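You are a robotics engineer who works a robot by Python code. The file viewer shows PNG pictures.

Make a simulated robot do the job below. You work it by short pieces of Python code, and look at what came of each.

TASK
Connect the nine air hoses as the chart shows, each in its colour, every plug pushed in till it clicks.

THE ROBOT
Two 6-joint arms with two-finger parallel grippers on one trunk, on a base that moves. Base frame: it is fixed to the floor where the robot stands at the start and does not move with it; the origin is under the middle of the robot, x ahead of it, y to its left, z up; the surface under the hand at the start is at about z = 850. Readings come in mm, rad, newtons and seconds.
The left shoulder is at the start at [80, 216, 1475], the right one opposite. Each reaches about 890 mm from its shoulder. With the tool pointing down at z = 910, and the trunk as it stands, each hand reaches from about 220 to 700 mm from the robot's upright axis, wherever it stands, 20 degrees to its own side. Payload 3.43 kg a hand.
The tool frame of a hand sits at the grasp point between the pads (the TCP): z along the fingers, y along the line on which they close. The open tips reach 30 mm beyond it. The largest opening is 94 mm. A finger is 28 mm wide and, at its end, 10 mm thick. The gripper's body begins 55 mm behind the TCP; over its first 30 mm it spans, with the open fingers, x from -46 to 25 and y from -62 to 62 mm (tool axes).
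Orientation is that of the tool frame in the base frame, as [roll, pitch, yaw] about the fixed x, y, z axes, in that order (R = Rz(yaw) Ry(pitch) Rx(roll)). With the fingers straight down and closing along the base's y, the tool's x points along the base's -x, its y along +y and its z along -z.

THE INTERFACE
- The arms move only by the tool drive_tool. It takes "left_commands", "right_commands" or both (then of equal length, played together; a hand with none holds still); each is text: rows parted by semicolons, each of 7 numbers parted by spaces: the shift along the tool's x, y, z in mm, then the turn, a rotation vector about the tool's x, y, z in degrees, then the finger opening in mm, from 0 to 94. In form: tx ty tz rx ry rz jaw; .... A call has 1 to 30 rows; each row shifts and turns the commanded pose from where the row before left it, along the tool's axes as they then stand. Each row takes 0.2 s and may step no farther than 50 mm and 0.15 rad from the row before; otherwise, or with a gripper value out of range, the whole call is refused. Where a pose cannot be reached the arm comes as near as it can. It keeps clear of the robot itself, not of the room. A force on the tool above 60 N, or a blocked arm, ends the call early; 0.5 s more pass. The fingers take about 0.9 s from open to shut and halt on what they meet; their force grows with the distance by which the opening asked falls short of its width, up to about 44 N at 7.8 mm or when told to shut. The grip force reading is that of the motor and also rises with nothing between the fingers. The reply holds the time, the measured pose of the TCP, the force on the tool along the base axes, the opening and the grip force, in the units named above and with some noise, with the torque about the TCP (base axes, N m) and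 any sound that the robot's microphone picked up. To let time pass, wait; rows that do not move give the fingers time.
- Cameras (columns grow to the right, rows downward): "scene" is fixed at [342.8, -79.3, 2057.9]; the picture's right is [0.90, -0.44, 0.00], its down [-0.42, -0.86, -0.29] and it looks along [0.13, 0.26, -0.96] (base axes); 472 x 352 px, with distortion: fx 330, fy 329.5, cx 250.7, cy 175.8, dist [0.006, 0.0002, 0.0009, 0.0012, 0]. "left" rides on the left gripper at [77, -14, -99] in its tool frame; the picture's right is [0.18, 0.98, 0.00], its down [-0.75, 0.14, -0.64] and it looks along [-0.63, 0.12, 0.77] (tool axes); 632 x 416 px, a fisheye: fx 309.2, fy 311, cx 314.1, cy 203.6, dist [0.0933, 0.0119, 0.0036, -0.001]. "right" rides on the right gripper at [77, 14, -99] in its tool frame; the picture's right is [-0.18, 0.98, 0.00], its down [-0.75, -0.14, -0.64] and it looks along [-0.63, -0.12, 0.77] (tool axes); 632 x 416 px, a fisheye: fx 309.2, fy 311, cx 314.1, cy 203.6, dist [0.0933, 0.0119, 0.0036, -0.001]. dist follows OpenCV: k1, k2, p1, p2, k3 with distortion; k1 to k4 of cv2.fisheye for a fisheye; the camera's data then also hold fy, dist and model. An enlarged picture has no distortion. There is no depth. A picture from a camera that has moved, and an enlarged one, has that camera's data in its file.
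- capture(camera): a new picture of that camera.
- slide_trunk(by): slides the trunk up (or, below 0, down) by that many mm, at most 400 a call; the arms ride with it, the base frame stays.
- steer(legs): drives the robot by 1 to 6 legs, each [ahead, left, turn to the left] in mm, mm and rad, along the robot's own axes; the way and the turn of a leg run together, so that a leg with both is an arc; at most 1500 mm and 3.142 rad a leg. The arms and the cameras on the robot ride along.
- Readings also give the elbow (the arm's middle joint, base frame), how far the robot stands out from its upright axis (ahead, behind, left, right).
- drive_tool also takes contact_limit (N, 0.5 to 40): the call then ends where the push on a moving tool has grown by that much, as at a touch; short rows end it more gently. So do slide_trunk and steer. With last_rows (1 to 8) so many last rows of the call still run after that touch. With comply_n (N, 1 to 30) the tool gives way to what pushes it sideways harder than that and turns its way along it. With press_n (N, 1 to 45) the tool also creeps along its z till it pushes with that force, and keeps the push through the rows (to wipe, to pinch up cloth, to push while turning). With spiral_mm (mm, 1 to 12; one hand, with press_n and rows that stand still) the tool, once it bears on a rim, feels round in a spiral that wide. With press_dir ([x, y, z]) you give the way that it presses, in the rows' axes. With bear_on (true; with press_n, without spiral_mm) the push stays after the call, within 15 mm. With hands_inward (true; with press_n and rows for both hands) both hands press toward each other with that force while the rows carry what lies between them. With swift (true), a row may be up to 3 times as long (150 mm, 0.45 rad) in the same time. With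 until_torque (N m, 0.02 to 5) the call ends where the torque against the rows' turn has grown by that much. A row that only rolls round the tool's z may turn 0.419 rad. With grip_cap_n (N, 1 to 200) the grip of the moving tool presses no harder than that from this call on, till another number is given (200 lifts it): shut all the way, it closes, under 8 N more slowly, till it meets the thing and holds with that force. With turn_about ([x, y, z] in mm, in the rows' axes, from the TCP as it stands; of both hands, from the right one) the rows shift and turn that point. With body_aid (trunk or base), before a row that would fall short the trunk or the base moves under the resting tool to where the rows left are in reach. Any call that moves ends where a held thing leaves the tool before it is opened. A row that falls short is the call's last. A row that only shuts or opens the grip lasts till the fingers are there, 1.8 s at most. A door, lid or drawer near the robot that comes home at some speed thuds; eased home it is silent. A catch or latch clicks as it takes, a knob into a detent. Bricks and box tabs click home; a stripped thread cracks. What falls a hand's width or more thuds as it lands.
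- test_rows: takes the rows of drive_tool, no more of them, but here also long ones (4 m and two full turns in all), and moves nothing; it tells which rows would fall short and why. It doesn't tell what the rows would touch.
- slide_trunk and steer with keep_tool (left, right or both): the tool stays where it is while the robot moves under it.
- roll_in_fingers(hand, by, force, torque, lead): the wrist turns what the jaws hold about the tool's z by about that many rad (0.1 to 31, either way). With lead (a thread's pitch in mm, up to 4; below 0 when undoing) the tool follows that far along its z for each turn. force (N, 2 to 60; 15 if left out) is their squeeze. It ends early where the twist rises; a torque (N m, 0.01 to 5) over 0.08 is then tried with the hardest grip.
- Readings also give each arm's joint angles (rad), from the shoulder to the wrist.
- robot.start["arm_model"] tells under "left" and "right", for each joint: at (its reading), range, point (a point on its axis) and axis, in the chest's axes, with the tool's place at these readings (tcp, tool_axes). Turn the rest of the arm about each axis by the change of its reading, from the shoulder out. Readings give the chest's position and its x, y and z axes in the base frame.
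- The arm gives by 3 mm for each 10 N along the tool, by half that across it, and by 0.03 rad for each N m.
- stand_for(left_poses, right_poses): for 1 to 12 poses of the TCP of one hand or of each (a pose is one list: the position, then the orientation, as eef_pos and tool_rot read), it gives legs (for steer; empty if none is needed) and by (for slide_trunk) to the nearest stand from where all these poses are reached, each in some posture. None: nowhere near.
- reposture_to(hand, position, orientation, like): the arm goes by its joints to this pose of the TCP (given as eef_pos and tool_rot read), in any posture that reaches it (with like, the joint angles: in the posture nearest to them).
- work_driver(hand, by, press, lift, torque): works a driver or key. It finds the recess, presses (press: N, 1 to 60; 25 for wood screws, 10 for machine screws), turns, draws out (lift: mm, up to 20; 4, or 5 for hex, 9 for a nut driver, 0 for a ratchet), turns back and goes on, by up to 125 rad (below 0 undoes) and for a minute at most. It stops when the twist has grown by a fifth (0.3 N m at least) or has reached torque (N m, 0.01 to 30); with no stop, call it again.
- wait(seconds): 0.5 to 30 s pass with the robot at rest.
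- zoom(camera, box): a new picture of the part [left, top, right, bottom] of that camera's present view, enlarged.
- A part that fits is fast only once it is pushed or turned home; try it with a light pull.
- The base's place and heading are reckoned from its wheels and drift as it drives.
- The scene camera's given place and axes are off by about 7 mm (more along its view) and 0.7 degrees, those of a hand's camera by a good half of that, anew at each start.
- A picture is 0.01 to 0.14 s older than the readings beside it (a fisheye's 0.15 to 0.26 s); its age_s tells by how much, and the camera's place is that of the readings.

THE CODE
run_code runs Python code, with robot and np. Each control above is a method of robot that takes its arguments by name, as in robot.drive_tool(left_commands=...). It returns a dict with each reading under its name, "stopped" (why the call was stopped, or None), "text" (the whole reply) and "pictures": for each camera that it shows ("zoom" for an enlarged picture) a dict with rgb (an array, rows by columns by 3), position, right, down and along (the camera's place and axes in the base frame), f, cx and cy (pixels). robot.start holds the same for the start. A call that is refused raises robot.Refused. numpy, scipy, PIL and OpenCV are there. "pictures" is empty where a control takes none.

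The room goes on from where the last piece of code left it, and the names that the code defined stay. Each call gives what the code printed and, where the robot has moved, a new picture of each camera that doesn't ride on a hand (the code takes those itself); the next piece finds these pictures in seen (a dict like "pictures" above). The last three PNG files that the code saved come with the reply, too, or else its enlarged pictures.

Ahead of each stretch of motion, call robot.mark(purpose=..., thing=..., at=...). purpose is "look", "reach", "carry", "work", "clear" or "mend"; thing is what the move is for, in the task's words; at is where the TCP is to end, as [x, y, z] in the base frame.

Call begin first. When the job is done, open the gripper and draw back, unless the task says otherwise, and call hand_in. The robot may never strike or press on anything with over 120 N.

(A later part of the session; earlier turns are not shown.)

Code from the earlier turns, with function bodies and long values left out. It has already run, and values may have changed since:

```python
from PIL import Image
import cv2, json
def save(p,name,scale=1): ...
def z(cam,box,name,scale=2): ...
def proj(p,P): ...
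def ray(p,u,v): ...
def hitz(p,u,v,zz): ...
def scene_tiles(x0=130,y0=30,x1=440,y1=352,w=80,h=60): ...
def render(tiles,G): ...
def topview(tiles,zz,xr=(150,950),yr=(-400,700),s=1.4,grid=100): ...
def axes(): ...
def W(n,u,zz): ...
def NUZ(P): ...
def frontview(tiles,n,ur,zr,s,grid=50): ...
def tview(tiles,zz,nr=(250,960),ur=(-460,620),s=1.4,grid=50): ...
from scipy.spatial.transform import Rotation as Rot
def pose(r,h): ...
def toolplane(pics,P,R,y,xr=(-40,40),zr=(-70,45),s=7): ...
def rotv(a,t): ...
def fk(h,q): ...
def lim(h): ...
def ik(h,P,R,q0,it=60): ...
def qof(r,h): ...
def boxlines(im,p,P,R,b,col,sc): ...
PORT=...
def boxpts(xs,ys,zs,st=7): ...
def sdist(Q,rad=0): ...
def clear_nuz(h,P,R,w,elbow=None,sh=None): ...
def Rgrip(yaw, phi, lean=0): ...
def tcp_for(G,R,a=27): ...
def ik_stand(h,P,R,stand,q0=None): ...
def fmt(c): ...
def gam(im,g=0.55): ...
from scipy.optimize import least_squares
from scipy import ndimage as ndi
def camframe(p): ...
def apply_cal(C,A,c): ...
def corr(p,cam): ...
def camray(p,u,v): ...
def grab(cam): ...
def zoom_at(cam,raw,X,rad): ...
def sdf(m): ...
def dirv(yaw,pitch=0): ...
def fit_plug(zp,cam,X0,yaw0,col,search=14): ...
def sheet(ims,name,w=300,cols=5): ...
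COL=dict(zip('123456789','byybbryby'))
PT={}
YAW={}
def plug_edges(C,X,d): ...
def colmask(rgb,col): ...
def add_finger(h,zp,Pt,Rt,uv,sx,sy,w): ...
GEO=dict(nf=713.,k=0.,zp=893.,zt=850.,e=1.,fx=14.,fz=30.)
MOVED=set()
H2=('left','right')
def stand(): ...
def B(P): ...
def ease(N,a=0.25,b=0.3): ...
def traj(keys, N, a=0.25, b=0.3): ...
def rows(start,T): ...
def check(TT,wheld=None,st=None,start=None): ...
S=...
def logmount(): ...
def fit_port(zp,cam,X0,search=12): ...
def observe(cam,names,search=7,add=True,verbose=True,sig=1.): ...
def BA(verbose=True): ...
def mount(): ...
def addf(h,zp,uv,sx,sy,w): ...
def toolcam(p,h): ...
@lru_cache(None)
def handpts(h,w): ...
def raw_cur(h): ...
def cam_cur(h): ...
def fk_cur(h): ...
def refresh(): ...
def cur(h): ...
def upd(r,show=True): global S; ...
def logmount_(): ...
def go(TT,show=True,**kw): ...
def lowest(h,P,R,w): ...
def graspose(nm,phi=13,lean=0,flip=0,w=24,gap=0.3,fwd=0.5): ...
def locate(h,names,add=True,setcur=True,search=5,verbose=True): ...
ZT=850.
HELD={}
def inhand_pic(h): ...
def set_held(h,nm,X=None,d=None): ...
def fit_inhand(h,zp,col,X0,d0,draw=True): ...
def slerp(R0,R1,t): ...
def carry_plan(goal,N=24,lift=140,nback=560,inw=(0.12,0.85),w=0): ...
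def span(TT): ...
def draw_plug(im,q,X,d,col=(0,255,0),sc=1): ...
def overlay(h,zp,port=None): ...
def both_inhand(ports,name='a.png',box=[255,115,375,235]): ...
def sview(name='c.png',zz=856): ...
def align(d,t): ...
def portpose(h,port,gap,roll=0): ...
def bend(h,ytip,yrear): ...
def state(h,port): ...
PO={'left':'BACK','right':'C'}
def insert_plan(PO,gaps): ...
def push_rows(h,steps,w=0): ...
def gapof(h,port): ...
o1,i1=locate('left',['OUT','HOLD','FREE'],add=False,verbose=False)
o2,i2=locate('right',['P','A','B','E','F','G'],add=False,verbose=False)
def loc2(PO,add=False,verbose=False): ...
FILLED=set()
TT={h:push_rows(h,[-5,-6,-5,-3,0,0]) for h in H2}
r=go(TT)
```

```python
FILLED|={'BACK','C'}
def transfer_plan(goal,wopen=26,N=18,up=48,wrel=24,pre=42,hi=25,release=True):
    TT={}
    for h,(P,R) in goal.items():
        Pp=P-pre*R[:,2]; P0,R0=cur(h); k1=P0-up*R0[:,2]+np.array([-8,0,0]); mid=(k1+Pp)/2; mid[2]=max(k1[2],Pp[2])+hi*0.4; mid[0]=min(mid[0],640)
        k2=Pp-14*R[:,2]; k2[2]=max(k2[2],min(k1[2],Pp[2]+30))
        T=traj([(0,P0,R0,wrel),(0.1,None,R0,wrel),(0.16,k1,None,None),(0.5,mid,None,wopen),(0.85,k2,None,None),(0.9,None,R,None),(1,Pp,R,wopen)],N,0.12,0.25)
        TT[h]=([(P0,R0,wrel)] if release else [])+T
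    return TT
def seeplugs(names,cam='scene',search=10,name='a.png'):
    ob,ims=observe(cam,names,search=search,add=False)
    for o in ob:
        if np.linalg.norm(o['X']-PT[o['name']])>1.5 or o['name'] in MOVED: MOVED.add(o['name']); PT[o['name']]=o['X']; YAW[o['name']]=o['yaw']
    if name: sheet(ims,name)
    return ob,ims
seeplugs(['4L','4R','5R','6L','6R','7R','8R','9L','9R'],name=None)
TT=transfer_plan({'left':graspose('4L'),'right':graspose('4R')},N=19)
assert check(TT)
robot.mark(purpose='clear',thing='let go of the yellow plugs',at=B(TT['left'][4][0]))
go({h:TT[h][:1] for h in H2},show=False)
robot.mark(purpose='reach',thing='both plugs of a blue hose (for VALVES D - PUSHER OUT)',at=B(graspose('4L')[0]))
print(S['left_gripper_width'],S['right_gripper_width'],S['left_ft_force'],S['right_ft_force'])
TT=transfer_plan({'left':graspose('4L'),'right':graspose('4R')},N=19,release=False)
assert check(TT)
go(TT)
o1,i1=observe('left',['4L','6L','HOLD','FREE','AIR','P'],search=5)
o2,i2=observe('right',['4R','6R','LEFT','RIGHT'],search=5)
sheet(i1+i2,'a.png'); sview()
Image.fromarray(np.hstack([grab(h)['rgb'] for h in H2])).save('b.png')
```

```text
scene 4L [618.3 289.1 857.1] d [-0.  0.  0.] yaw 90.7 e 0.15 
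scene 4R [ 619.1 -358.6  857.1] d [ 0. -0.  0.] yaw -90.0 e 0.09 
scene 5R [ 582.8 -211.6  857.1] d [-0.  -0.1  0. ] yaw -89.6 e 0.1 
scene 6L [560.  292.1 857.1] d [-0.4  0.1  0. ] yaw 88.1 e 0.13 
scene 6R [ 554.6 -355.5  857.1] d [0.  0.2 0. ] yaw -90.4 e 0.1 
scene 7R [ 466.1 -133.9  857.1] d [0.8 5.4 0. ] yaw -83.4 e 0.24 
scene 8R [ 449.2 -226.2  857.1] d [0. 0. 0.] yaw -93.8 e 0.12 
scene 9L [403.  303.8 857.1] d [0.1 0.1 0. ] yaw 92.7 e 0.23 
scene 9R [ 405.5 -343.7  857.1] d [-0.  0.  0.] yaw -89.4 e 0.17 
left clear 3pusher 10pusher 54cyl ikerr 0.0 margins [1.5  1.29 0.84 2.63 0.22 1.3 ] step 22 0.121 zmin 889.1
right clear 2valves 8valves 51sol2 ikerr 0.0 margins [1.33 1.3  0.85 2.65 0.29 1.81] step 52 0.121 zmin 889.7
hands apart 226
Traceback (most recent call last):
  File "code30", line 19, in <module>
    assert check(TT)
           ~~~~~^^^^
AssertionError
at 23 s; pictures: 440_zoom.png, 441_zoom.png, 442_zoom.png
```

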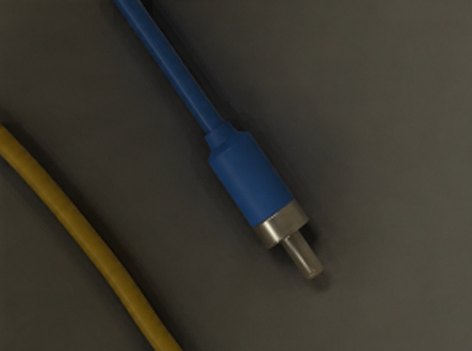

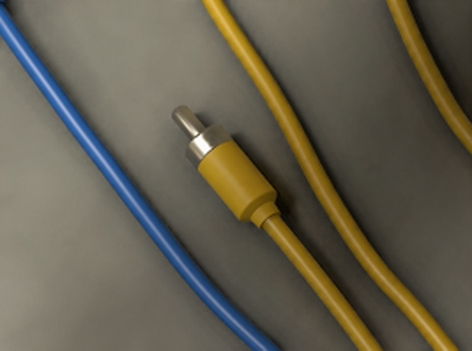

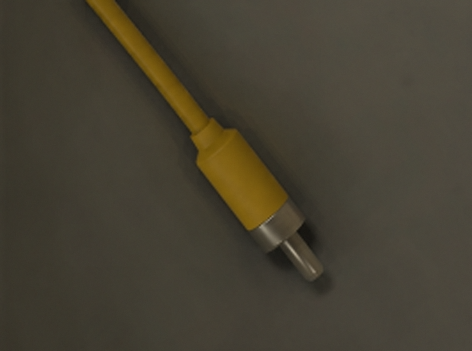

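```python
def release(hands=H2,w=24,thing='plugs'):
    robot.mark(purpose='clear',thing='let go of the '+thing,at=B(cur(hands[0])[0]))
    r=upd(robot.drive_tool(**{h+'_commands':f'0 0 0 0 0 0 {w}' for h in hands}))
    for h in hands: HELD.pop(h,None)
def auto(fn,N0=12,Nmax=30,ms=46,mr=0.135):
    for N in range(N0,Nmax+1):
        TT=fn(N); ok=True
        for h,T in TT.items():
            Ps=np.array([cur(h)[0]]+[t[0] for t in T]); Rs=Rot.from_matrix([cur(h)[1]]+[t[1] for t in T])
            ok&=np.linalg.norm(np.diff(Ps,axis=0),axis=1).max()<ms and (Rs[:-1].inv()*Rs[1:]).magnitude().max()<mr
        if ok: break
    print('rows',N); return TT
release(thing='yellow plugs')
robot.mark(purpose='reach',thing='both plugs of a blue hose (for VALVES D - PUSHER OUT)',at=B(graspose('4L')[0]))
TT=auto(lambda N:transfer_plan({'left':graspose('4L'),'right':graspose('4R')},N=N,release=False))
assert check(TT)
go(TT)
o1,i1=observe('left',['4L','6L','HOLD','FREE','AIR','P'],search=5)
o2,i2=observe('right',['4R','6R','LEFT','RIGHT'],search=5)
sheet(i1+i2,'a.png'); sview()
Image.fromarray(np.hstack([grab(h)['rgb'] for h in H2])).save('b.png')
```

```text
t 25.3 stopped: None
  left tcp [681.  455.4 921.8] F [ 0.5 -0.8  0.5] w 23.9 g 0.0 raw-cam [0.3 0.1 0.6] fk [-1.2  0.9  0.8]
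  right tcp [682.3 102.4 922.5] F [0.  0.1 0. ] w 23.9 g 0.1 raw-cam [ 0.3 -0.7 -0.6] fk [-0.4 -1.6 -0.4]
  > left_mean force: [0.41, 0.03, -0.38]
  > right_mean force: [0.65, 0.48, -0.37]
rows 22
left clear 6pusher 13pusher 56airtop ikerr 0.0 margins [1.49 1.3  0.85 2.63 0.22 1.3 ] step 19 0.104 zmin 891.2
right clear 5valves 11valves 58sol2 ikerr 0.0 margins [1.33 1.3  0.86 2.65 0.29 1.81] step 46 0.105 zmin 891.2
hands apart 225
t 30.5 stopped: None
  left tcp [613.2 273.7 924.3] F [ 0.3 -0.2  0.4] w 25.8 g 0.1 raw-cam [ 0.9 -0.2  0.8] fk [-0.9  0.9 -0.4]
  right tcp [ 618.2 -344.5  922.4] F [ 0.2 -0.5  0.9] w 25.8 g 0.0 raw-cam [-0.1 -1.3  0.2] fk [-0.6 -0.3 -0.5]
   err left [-5.2 -0.5  0.7] [-0.03  0.59 -0.2 ]
   err right [-0.8 -0.8 -1.2] [0.15 0.08 0.29]
left 4L [617.5 287.6 857.1] d [-0.8 -1.4  0. ] yaw 90.2 e 0.12 
left 6L [559.6 290.4 857.1] d [-0.8 -1.6  0. ] yaw 88.0 e 0.07 
left HOLD [705.3 383.9 893.5] d [ 0.   1.2 -1.9] r 7.15 e 1.0 
left FREE [705.3 343.5 893.6] d [ 0.   0.5 -1.7] r 7.14 e 1.0 
left AIR [705.5 270.9 893.9] d [ 0.   1.1 -1.4] r 7.12 e 1.0 
right 4R [ 619.7 -357.5  857.1] d [0.7 1.  0. ] yaw -90.1 e 0.07 
right 6R [ 555.3 -354.4  857.1] d [0.7 1.3 0. ] yaw -90.7 e 0.07 
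right RIGHT [ 706.4 -331.6  896.4] d [0.  1.6 1.1] r 7.00 e 1.0
at 31 s; pictures: scene, a.png, c.png, b.png
```

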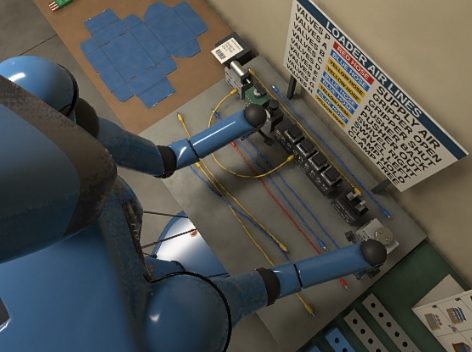

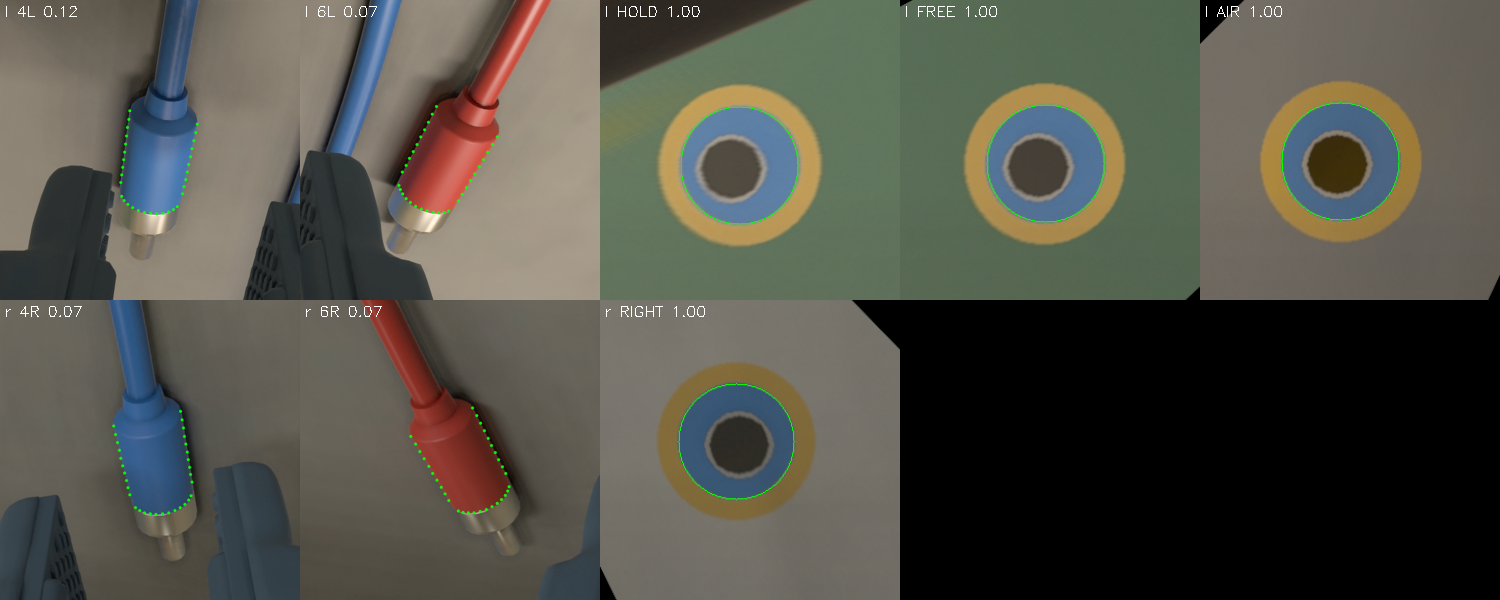

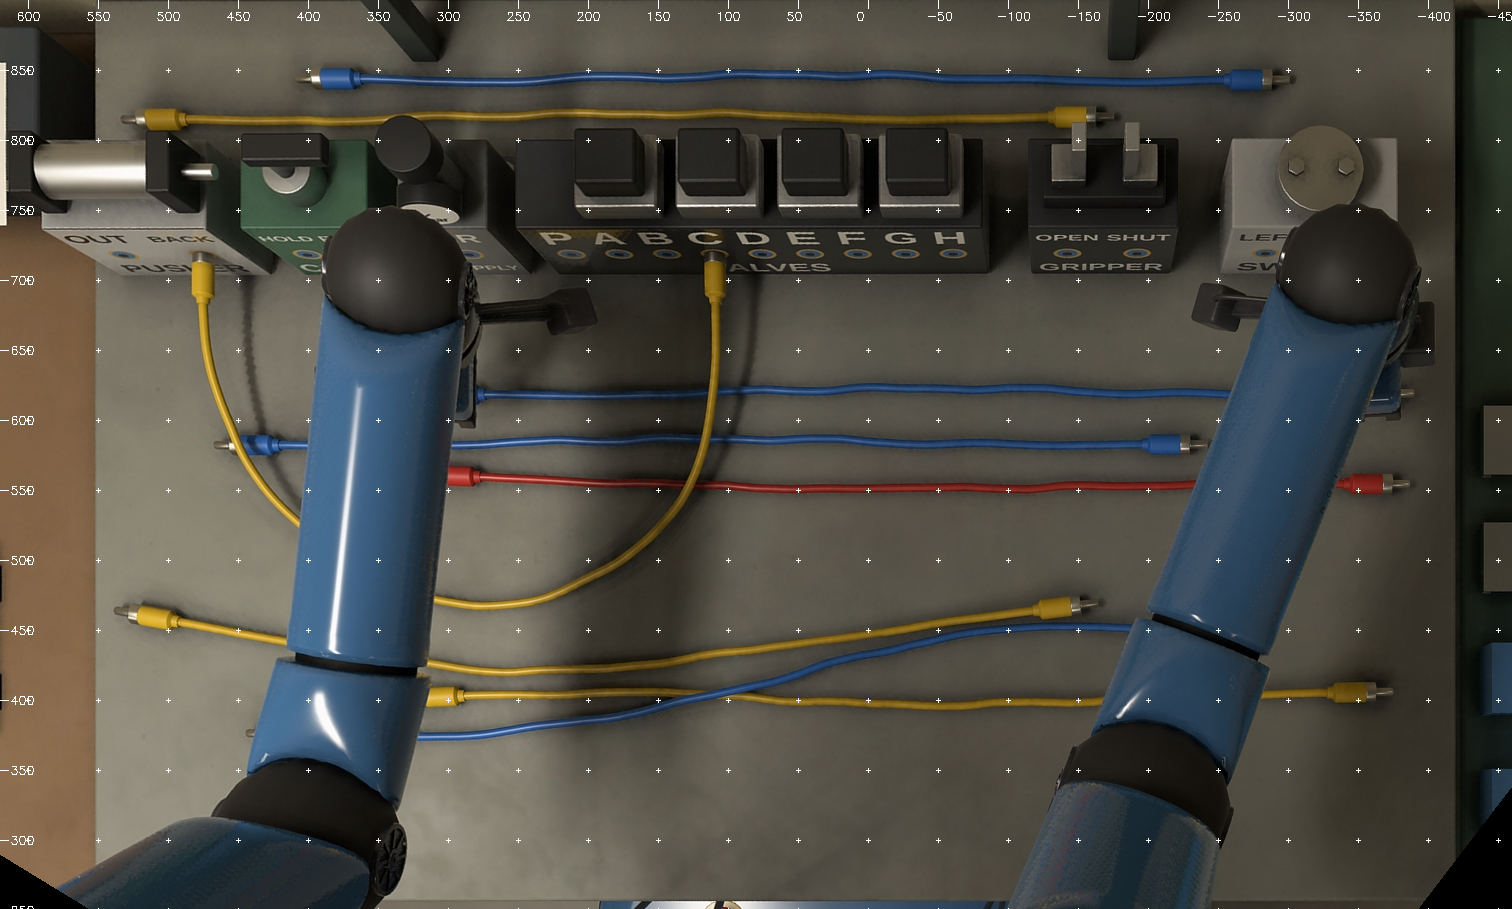

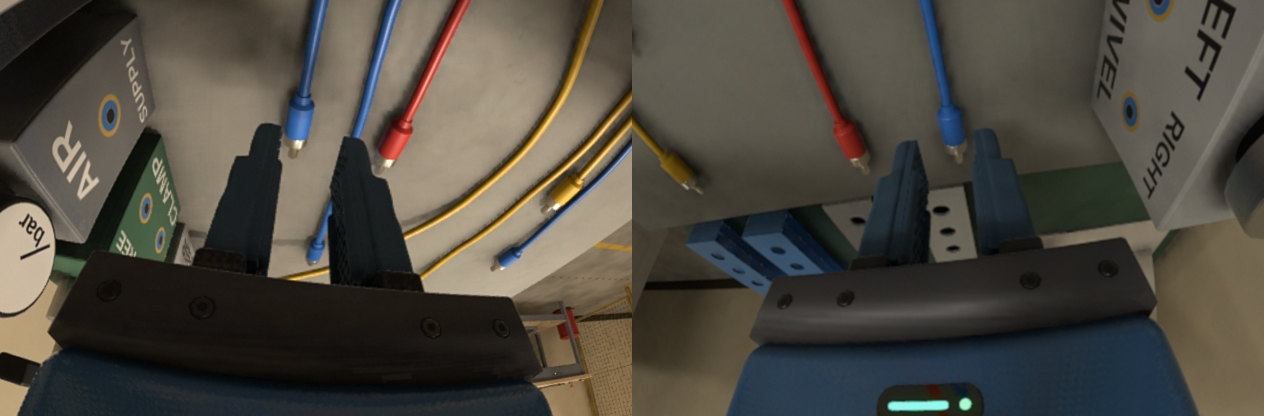

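```python
def colscore(rgb,col):
    f=cv2.GaussianBlur(rgb.astype(np.float32),(0,0),1.2); mx=f.max(2)+8
    return {'y':f[...,0]-f[...,2],'b':f[...,2]-f[...,0],'r':f[...,0]-f[...,1]}[col]/mx
def axial_shift(h,zp):
    q=toolcam(zp,h); X,d=HELD[h]['X'],HELD[h]['d']; sc=colscore(zp['rgb'],COL[HELD[h]['name'][0]]); ey=np.array([0,1.,0]); up=np.cross(d,ey); up*=np.sign(-up[2])
    a=np.linspace(-0.15,0.55,9)*(1 if h=='left' else -1); ds=np.arange(-5,5,0.05)
    G=X+(11.1+ds)[:,None,None]*d+7*(np.cos(a)[:,None]*up+np.sin(a)[:,None]*ey)[None]; uv=proj(q,G)
    v=ndi.map_coordinates(sc,[uv[...,1],uv[...,0]],order=1).mean(1); g=ndi.gaussian_filter1d(v,3,order=1)
    return ds[g.argmin()],-g.min()*20
def refine_held(h,apply=True):
    zp=robot.zoom(camera=h,box=[255,115,375,235])['pictures']['zoom']; s,c=axial_shift(h,zp); print(h,'axial shift %.2f (contrast %.2f)'%(s,c))
    if apply: HELD[h]['X']=HELD[h]['X']+s*HELD[h]['d']
    return overlay(h,zp)
def near_marks(h,k=5,plugs=()):
    raw=grab(h); q=corr(raw,h); out=[]; P,R=cur(h)
    for n in [n for n in PORT if n not in FILLED]+list(plugs):
        uv=proj(q,PT[n]); t=(PT[n]-P)@R; Cq=(q['position']-P)@R
        if 20<uv[0]<612 and 15<uv[1]<400:
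            s=(-56-Cq[2])/(t[2]-Cq[2]) if t[2]>-56 else 0
            if s and (Cq+s*(t-Cq))[0]<27 and abs((Cq+s*(t-Cq))[1])<52: continue
            out.append((np.linalg.norm(PT[n]-q['position']),n))
    return [n for _,n in sorted(out)[:k]]
def grasp(G,w=24,extra={},N=7,thing='plugs'):
    # G: hand -> (plug, kwargs of graspose)
    TT={}
    for h,(nm,kw) in G.items():
        P,R=graspose(nm,w=w,**kw); P0_,R0_=cur(h)
        TT[h]=traj([(0,P0_,R0_,S[h+'_gripper_width']),(0.6,P-16*R[:,2],R,w),(1,P,R,w)],N,0.1,0.45)+[(P,R,w),(P,R,0)]
    assert check(TT)
    go(TT); ims=[]
    for h,(nm,kw) in G.items():
        MOVED.add(nm); mk=near_marks(h,4,extra.get(h,())); locate(h,mk,add=False,verbose=False); print(h,mk,cur(h)[0].round(1),'low',round(lowest(h,*cur(h),14),1))
        set_held(h,nm); ims.append(refine_held(h))
    Image.fromarray(np.hstack(ims)).save('a.png')
MOUNT=mount(); BA()
locate('left',['4L','6L','HOLD','FREE','AIR'],add=False,verbose=False); locate('right',['4R','6R','RIGHT'],add=False,verbose=False)
YAW['4L']=np.radians(90.3); YAW['4R']=np.radians(-90.1)
grasp({'left':('4L',{}),'right':('4R',{})},extra={'left':['6L'],'right':['6R']})
```

```text
left [ 2.76 -1.51  7.47] [-0.1   0.07 -0.04] sd [0.34 0.45 0.4 ]
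right [-1.49 -0.75 -6.14] [-0.13 -0.09 -0.24] sd [0.38 0.61 0.42]
scene [-6.31  2.9   3.62] [-0.02  0.03 -0.02] sd [6.16 5.28 1.65]
{'nf': '705.62+-0.28', 'k': '-1.52+-0.76', 'zp': '895.35+-0.38', 'zt': '850.01+-0.27', 'e': '0.96+-0.13', 'fx': '14.16+-0.13', 'fz': '29.80+-0.41', 'rb': '7.04+-0.02'}
res mean 0.07 [('right', '7R', 0.3), ('left', '3L', 0.29), ('scene', '6L', 0.29), ('left', '7L', 0.26)]
view offs [(11, [0.7, -0.1, -0.1], [0.01, 0.03, 0.0]), (12, [0.3, -0.4, 0.1], [0.03, 0.03, 0.03]), (13, [0.3, -0.2, -0.1], [0.01, 0.01, 0.0]), (14, [-1.1, 0.9, -0.3], [-0.04, -0.06, 0.03]), (26, [-0.6, 0.4, 0.2], [-0.03, -0.04, -0.02]), (27, [-0.2, 0.1, 0.3], [-0.01, -0.01, -0.01])]
left clear 65air 39airtop 51airtop ikerr 0.0 margins [1.72 1.33 1.07 2.64 0.3  1.29] step 8 0.004 zmin 850.3
right clear 64swivel 40swivel 63disc ikerr 0.0 margins [1.49 1.41 1.19 2.65 0.46 1.79] step 7 0.002 zmin 850.3
hands apart 369
t 33.0 stopped: None
  left tcp [618.4 283.1 883.8] F [-0.2  0.   0. ] w 12.8 g 44.3 raw-cam [ 0.3  0.7 -0.4] fk [-0.9  0.3 -1. ]
  right tcp [ 620.2 -353.1  882.3] F [-0.3 -0.9  0.6] w 12.9 g 43.9 raw-cam [1.3 1.3 0.3] fk [0.  1.3 0.1]
  > left_mean force: [0.11, -0.05, -0.13]
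  > right_mean force: [-0.13, -0.07, 0.26]
   err left [ 0.2 -0.1  1.1] [-0.2  -0.29 -0.08]
   err right [ 1.2 -0.5 -0.4] [ 0.16  0.22 -0.03]
left ['AIR', '6L'] [618.  283.  883.1] low 850.7
left holds 4L [ 0.23  0.   26.53] phi 12.8
left axial shift 0.40 (contrast 1.11)
right ['RIGHT', '6R'] [ 619.9 -352.5  882.7] low 850.3
right holds 4R [ 0.32  0.   26.12] phi 12.8
right axial shift 0.50 (contrast 0.80)
at 33 s; pictures: scene, a.png
```

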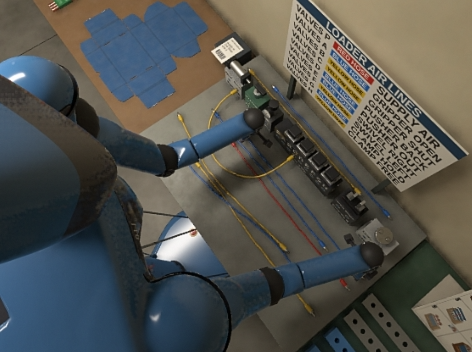

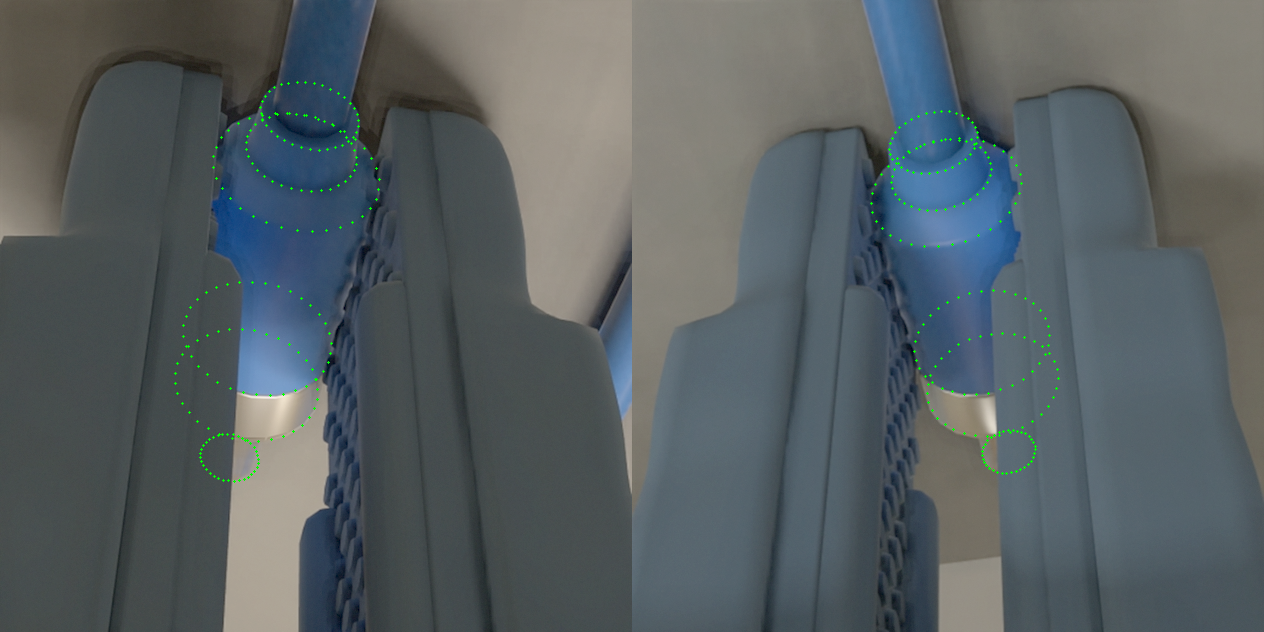

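```python
def carry2(PO,N,lift={'left':70,'right':55},nback=600,f1={'left':0.1,'right':0.2},f2={'left':0.85,'right':0.9},gap=23,rot=(0.15,0.82)):
    TT={}
    for h,port in PO.items():
        P1,R1=portpose(h,port,gap); P0,R0=cur(h); u=lambda f:P0[1]+f*(P1[1]-P0[1]); nb=nback[h] if isinstance(nback,dict) else nback
        k1=np.array([P0[0]+0.3*(nb-P0[0]),u(f1[h]),P0[2]+0.8*lift[h]]); k2=np.array([nb,u(f2[h]),P0[2]+lift[h]]); k3=np.array([P1[0]-16,P1[1],P1[2]+5])
        TT[h]=traj([(0,P0,R0,0),(rot[0],None,R0,None),(0.2,k1,None,None),(0.65,k2,None,None),(rot[1],None,R1,None),(0.9,k3,None,None),(1,P1,R1,0)],N,0.15,0.25)
    return TT
def arrive(PO,top=True):
    ims=[]
    for h in PO: refine_held(h)
    loc2(PO,add=True); both_inhand(PO,'a.png')
    Image.fromarray(np.hstack([grab(h)['rgb'] for h in H2])).save('b.png')
    if top: sview()
bend('left',0.8,-0.3); bend('right',-1.0,0.2)
PO={'left':'OUT','right':'D'}
TT=auto(lambda N:carry2(PO,N),N0=20,ms=42)
print(span(TT)); assert check(TT) and span(TT).max()<618
robot.mark(purpose='carry',thing='blue hose to PUSHER OUT and VALVES D',at=B(TT['left'][-1][0]))
go(TT); arrive(PO)
```

```text
rows 23
[608. 598. 584. 569. 553. 536. 519. 502. 486. 472. 459. 450. 443. 440.
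 440. 441. 442. 442. 442. 442. 442. 442. 442.]
left clear 27pusher 31cyl 52airtop ikerr 0.0 margins [1.35 1.22 0.84 2.64 0.28 1.3 ] step 24 0.121 zmin 855.0
right clear 27valves 30sol2 64disc ikerr 0.0 margins [1.37 1.23 0.9  2.65 0.37 1.71] step 41 0.121 zmin 853.7
hands apart 259
t 37.9 stopped: None
  left tcp [658.5 509.6 921.2] F [-1.  -0.6 -1.1] w 12.7 g 43.7 raw-cam [0.9 1.  0.1] fk [-1.3  0.  -0.3]
  right tcp [658.7  69.5 919.7] F [ 0.6 -0.4  0.6] w 12.9 g 43.8 raw-cam [ 1.1 -0.4 -0.8] fk [-0.6 -0.3 -0.6]
   err left [ 0.6 -0.4 -0.1] [0.08 0.1  0.14]
   err right [ 0.1  1.1 -1.2] [-0.2  -0.06  0.11]
left axial shift -3.70 (contrast 0.91)
right axial shift -0.05 (contrast 0.93)
left 1 left OUT gap 25.9 tip off u -0.9 z -0.2 ang [ 0.3 -0.1]
right 6 right D gap 22.7 tip off u 0.9 z -1.3 ang [0.2 0.1]
at 41 s; pictures: scene, a.png, b.png, c.png
```

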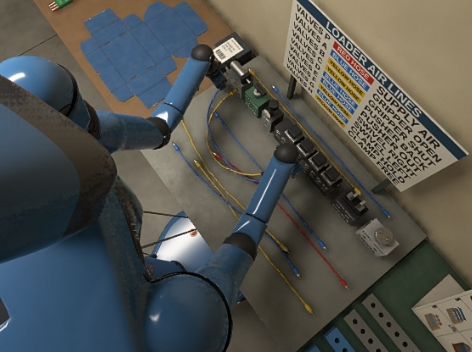

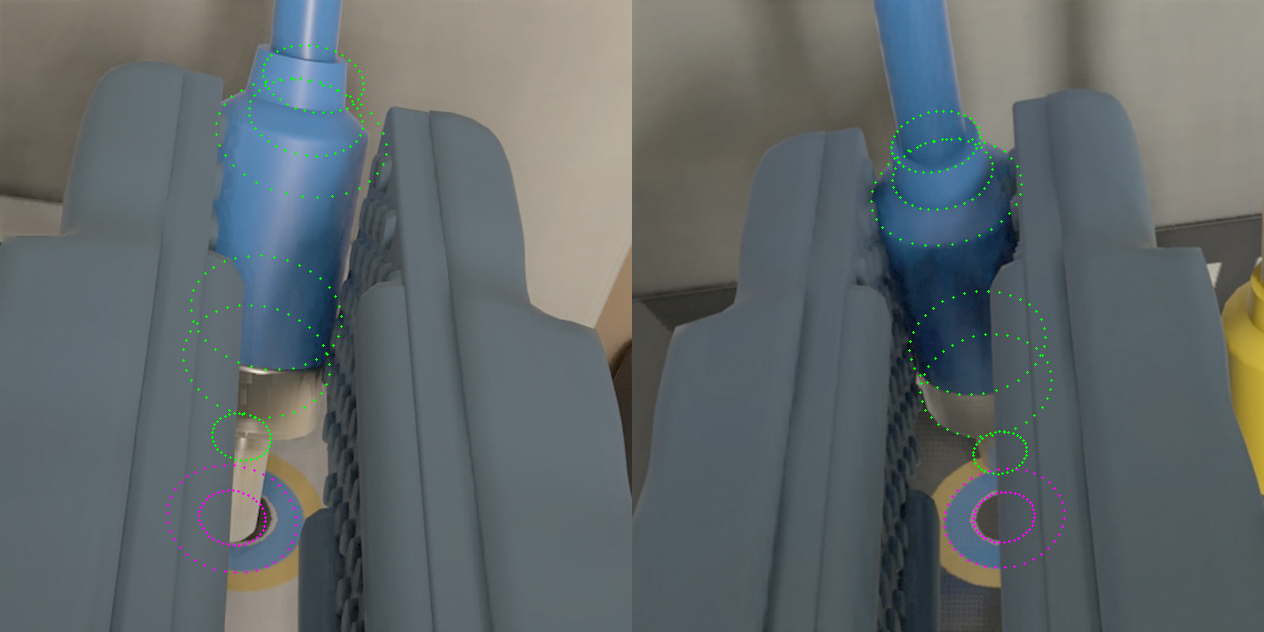

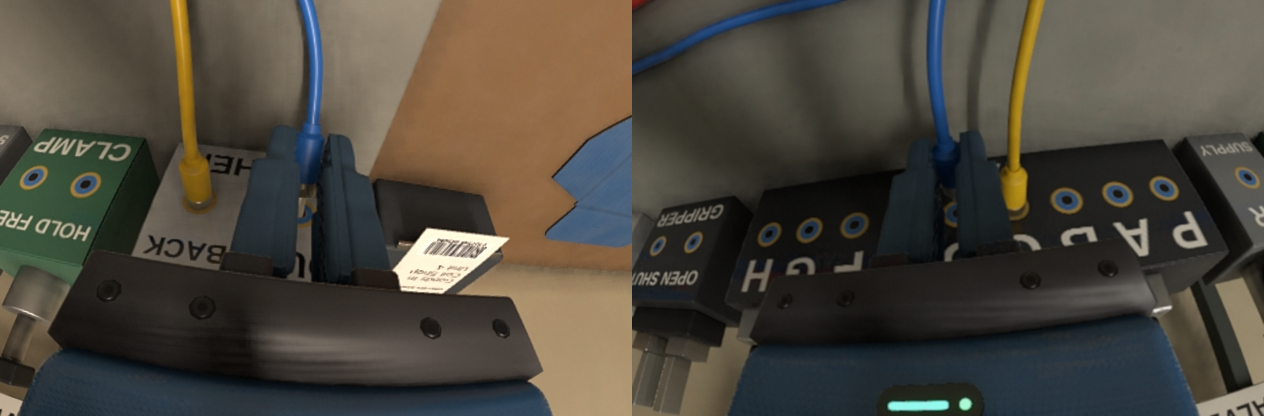

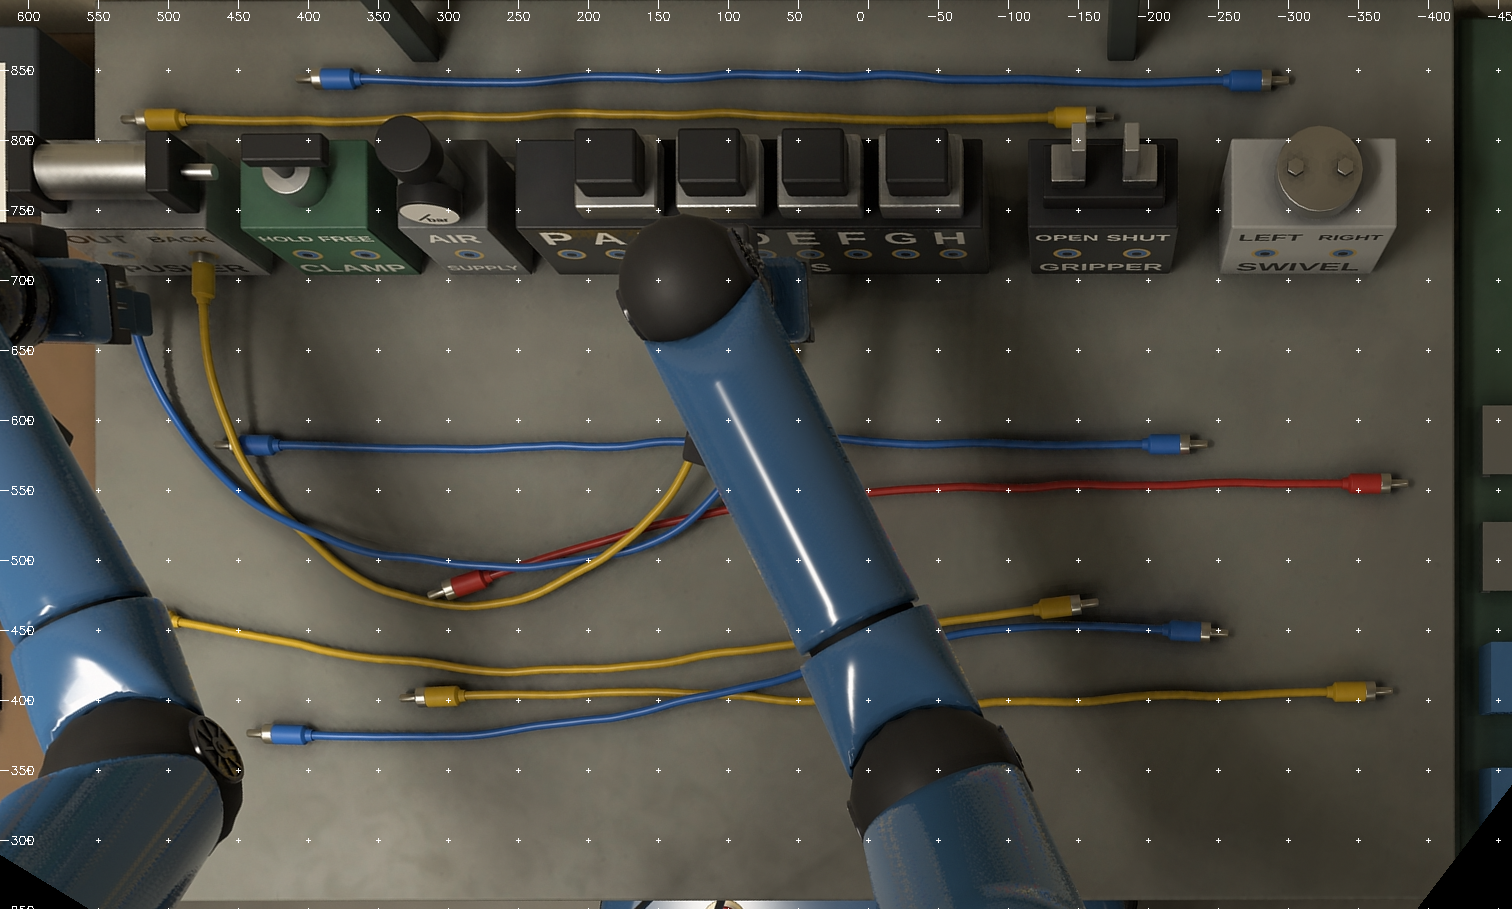

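```python
raw=grab('scene')
p=zoom_at('scene',raw,np.array([560,450,865.]),110); save(p,'a.png',3)
p=zoom_at('scene',raw,np.array([520,200,865.]),120); save(p,'c.png',3)
ZL=robot.zoom(camera='left',box=[255,115,375,235])['pictures']['zoom']
p=robot.zoom(camera='left',box=[200,0,420,220])['pictures']['zoom']
Image.fromarray(np.hstack([gam(ZL['rgb']),gam(p['rgb'])])).save('b.png')
```

```text
at 41 s; pictures: a.png, c.png, b.png
```

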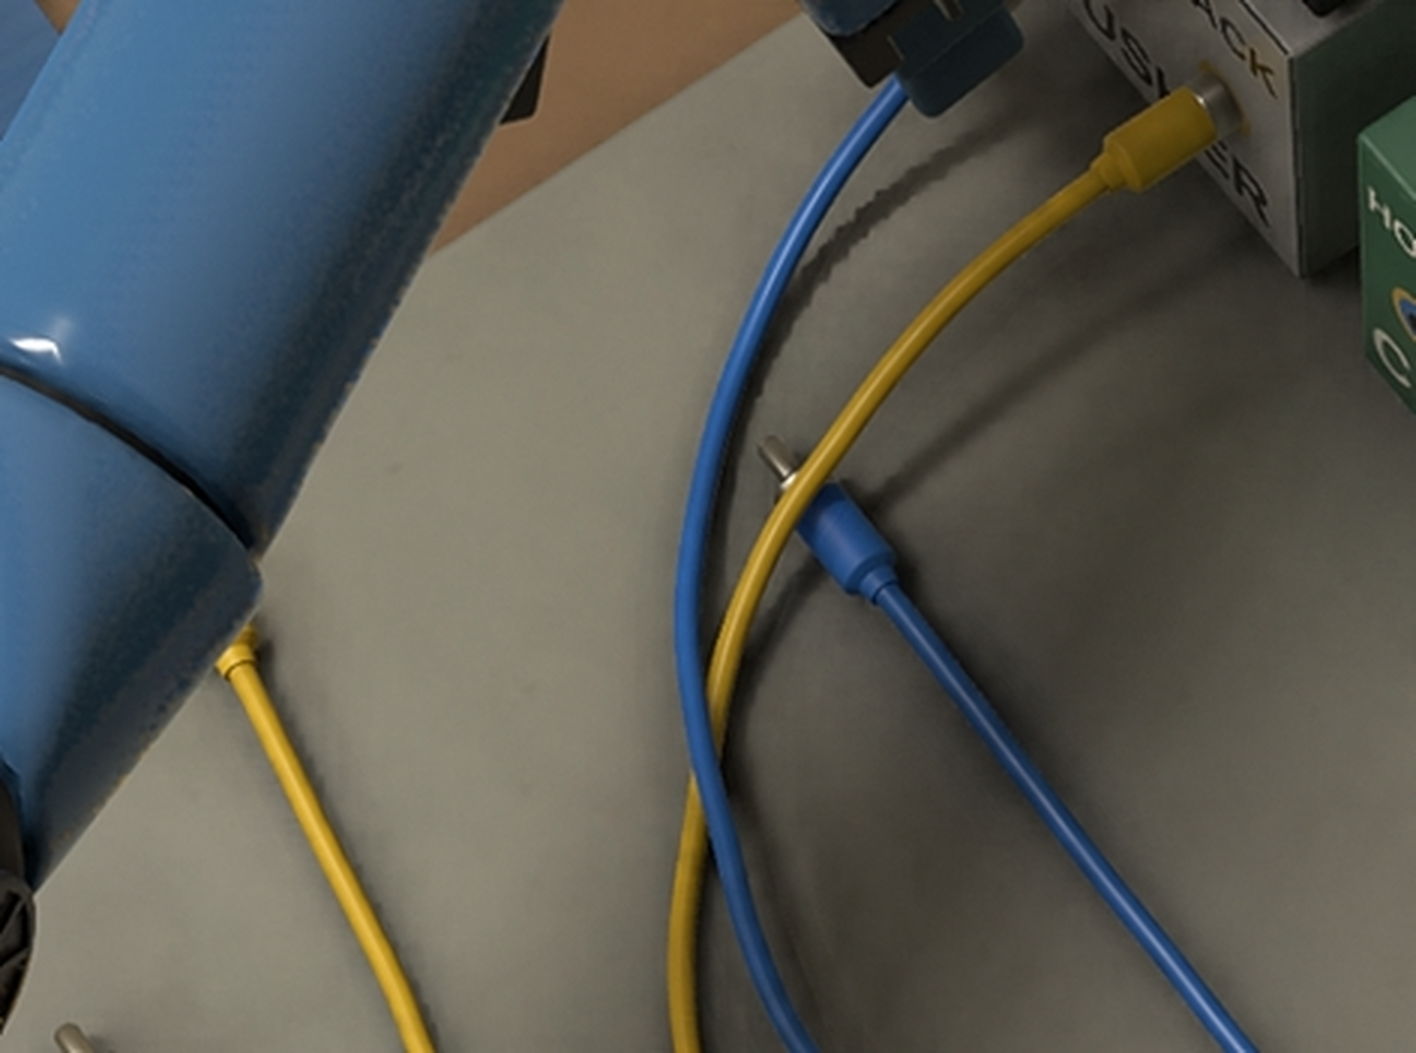

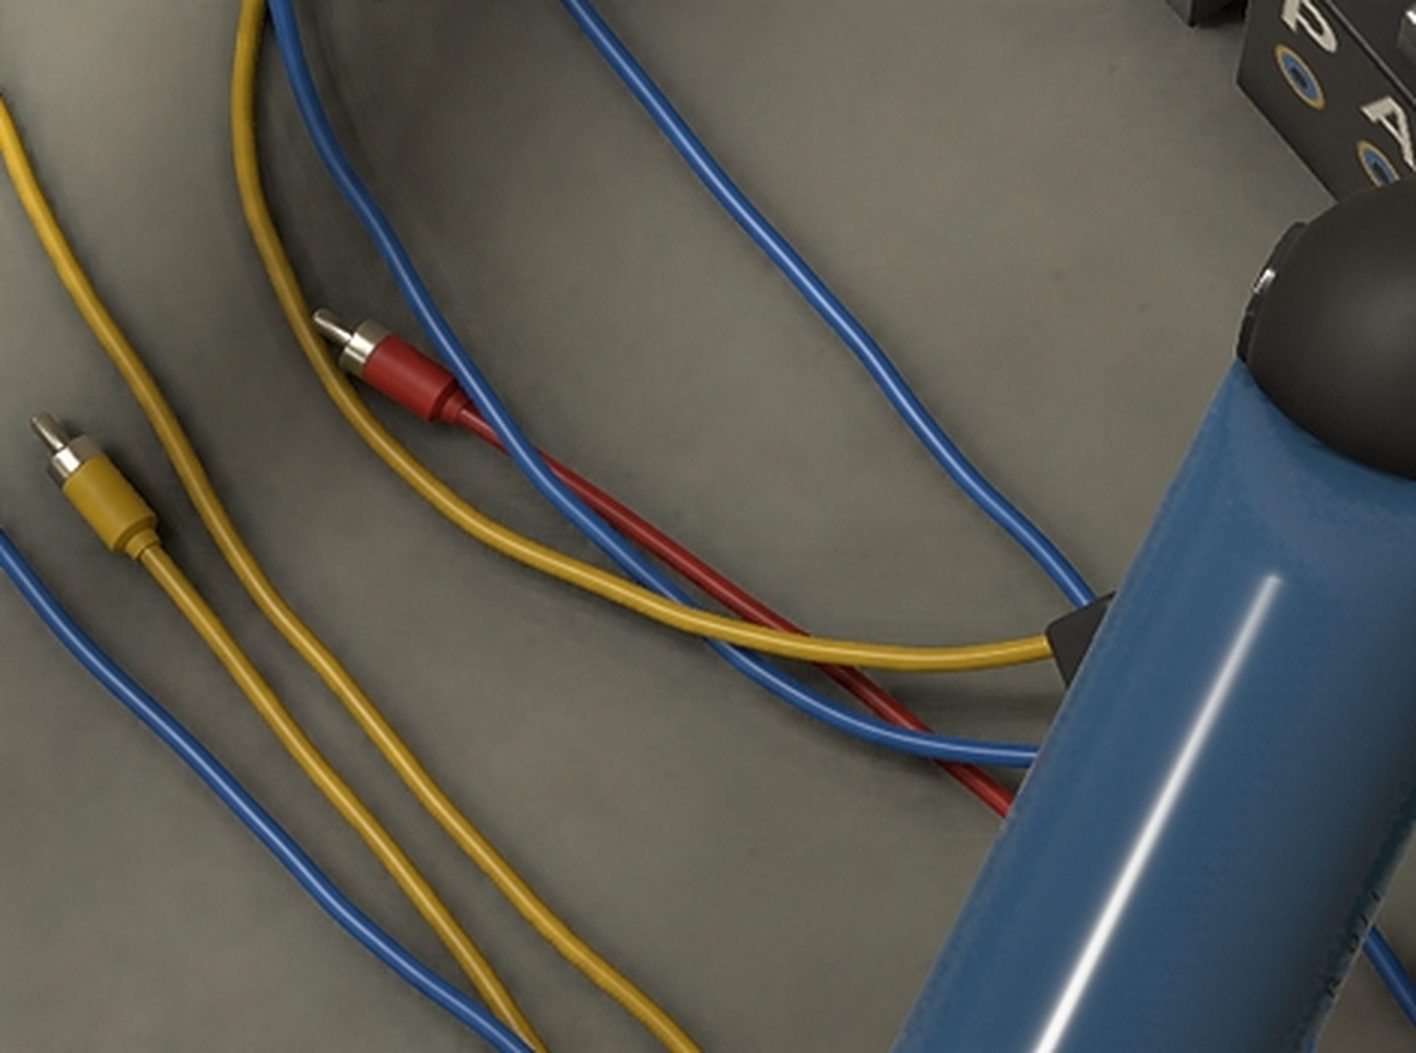

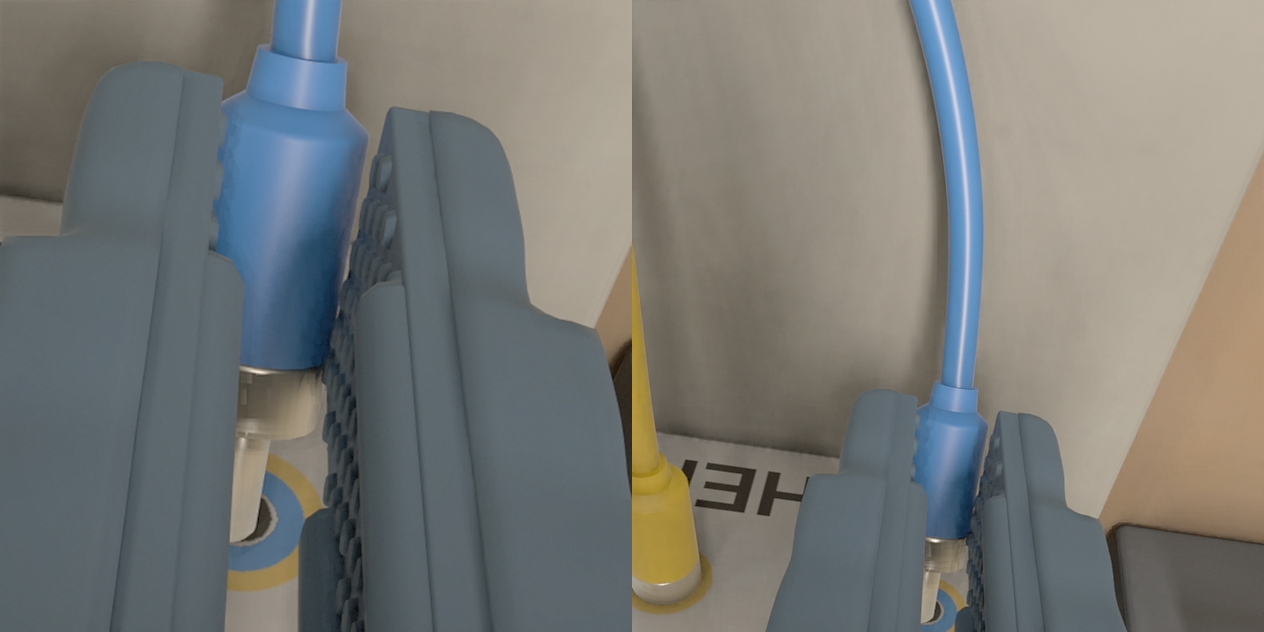

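```python
def ring_pt(q,X,d,s,r):
    # point of the ring nearest the camera
    v=q['position']-X; vp=v-(v@d)*d; vp/=np.linalg.norm(vp); return X+s*d+r*vp
def fit_marks(h,zp,marks,width=None):
    q=toolcam(zp,h)
    def un(x): return np.array([x[0],x[3],x[1]]),np.array([-np.cos(x[2]),x[4],np.sin(x[2])])/np.hypot(1,x[4])
    def res(x):
        X,d=un(x); out=[]
        for s,r,uv in marks: e=proj(q,ring_pt(q,X,d,s,r))-uv; out+=[e[0]/5,e[1]/2]
        if width:
            s,(u1,u2)=width; ey=np.array([0,1.,0]); a,b=proj(q,X+s*d-7*ey),proj(q,X+s*d+7*ey); out+=[(a[0]-u1)/1.5,(b[0]-u2)/1.5]
        return out+[x[3]/0.5,x[4]/0.04,(x[1]-26.5)/5]
    s=least_squares(res,[0,26,0,0,0]); print(s.x.round(2),'phi',np.degrees(s.x[2]).round(1),np.round(s.fun,1)); return un(s.x)
X,d=fit_marks('left',ZL,[(-16,4.0,(303,62)),(-12.1,4.6,(298,110)),(-10,7,(292,140)),(11.1,7,(268,370)),(18,7,(258,437)),(31,0,(243,538))],(-10,(221,368)))
Image.fromarray(draw_plug(gam(ZL['rgb']).copy(),toolcam(ZL,'left'),X,d)).save('a.png')
```

```text
[-3.25 35.13 -0.34  0.82  0.05] phi -19.8 [-0.1  1.1 -0.2  0.   0.3 -1.  -0.7 -0.8 -0.5  0.9  0.1 -0.2 -1.3  1.2
  1.6  1.1  1.7]
at 41 s; pictures: a.png
```

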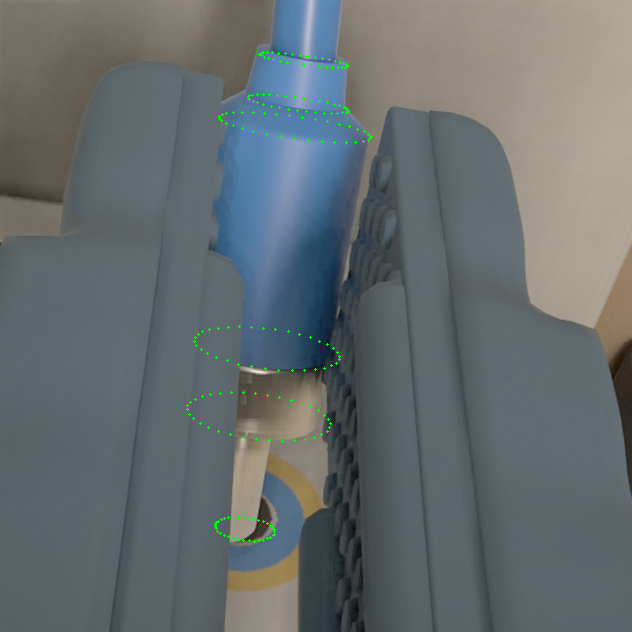

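```python
P0_,R0_=cur('left'); P=P0_+np.array([-7,0,0]); P[2]+=ZT+0.2-lowest('left',P,R0_,14)
robot.mark(purpose='mend',thing='level the tipped blue plug on the table',at=B(P))
TT={'left':traj([(0,P0_,R0_,0),(1,P,R0_,0)],8,0.15,0.4)}
assert check(TT)
go(TT,contact_limit=12)
print(lowest('left',*cur('left'),14))
ZL=robot.zoom(camera='left',box=[255,115,375,235])['pictures']['zoom']
p=robot.zoom(camera='left',box=[200,0,420,220])['pictures']['zoom']
Image.fromarray(np.hstack([overlay('left',ZL),gam(p['rgb'])])).save('b.png')
```

```text
left clear 27pusher 29printer 60cyl ikerr 0.0 margins [1.37 1.46 1.17 2.75 0.59 2.47] step 6 0.0 zmin 850.2
t 43.8 stopped: stopped in row 8 (left hand): the force on the tool changed by as much as was asked; the commanded pose now lies on the row's line, as far along as the tool got
  left tcp [653.9 510.3 894.4] F [-0.  -0.2  2.3] w 12.7 g 43.8 raw-cam [ 0.3  0.3 -1.4] fk [-0.6  0.3 -1.5]
  right tcp [658.5  69.6 920. ] F [-0.2  0.9 -0.5] w 12.9 g 44.7 raw-cam [ 1.2 -0.3 -0.6] fk [-0.6 -0.4 -0.8]
  > stopped in row 8 (left hand): the force on the tool changed by as much as was asked; the commanded pose now lies on the row's line, as far along as the tool got
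   err left [ 2.2  1.3 11.8] [ 0.05 -0.61  0.04]
861.9511884619717
at 44 s; pictures: scene, b.png
```

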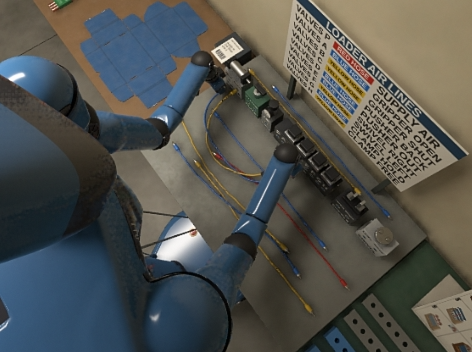

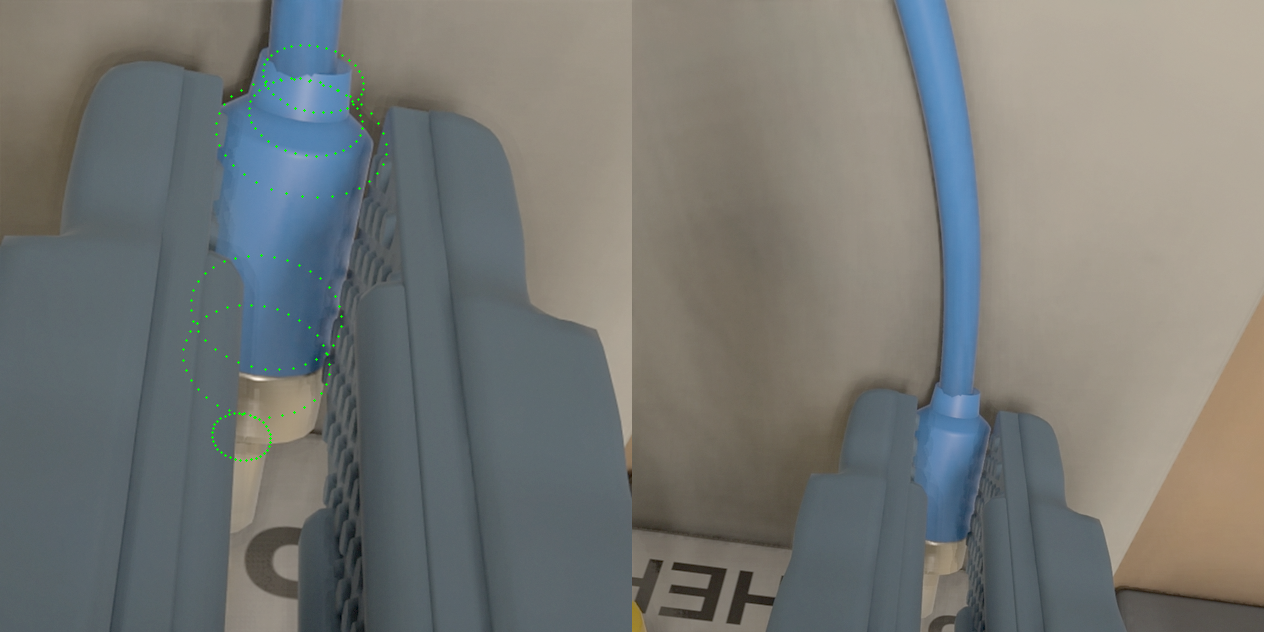

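```python
P0_,R0_=cur('left'); P=P0_.copy(); P[2]+=ZT+0.0-lowest('left',P,R0_,14)
TT={'left':[(P0_,R0_,0)]+traj([(0,P0_,R0_,0),(1,P,R0_,0)],6,0.15,0.3)+[(P,R0_,0)]}
go(TT,contact_limit=22,grip_cap_n=10)
print(lowest('left',*cur('left'),14))
ZL=robot.zoom(camera='left',box=[255,115,375,235])['pictures']['zoom']
p=robot.zoom(camera='left',box=[200,0,420,220])['pictures']['zoom']
Image.fromarray(np.hstack([overlay('left',ZL),gam(p['rgb'])])).save('b.png')
```

```text
t 45.7 stopped: None
  left tcp [655.3 510.9 886.6] F [ 3.1 -1.5 11.7] w 13.7 g 13.0 raw-cam [-0.5 -0.9  0.7] fk [-0.4  0.   2.2]
  right tcp [658.   68.4 919.8] F [-0.7 -0.1 -0.8] w 12.9 g 43.8 raw-cam [-0.1 -0.8 -0.1] fk [-0.9 -0.1  0.6]
   err left [1.4 0.6 4.1] [ 0.09  0.22 -0.03]
854.1306510487102
at 46 s; pictures: scene, b.png
```

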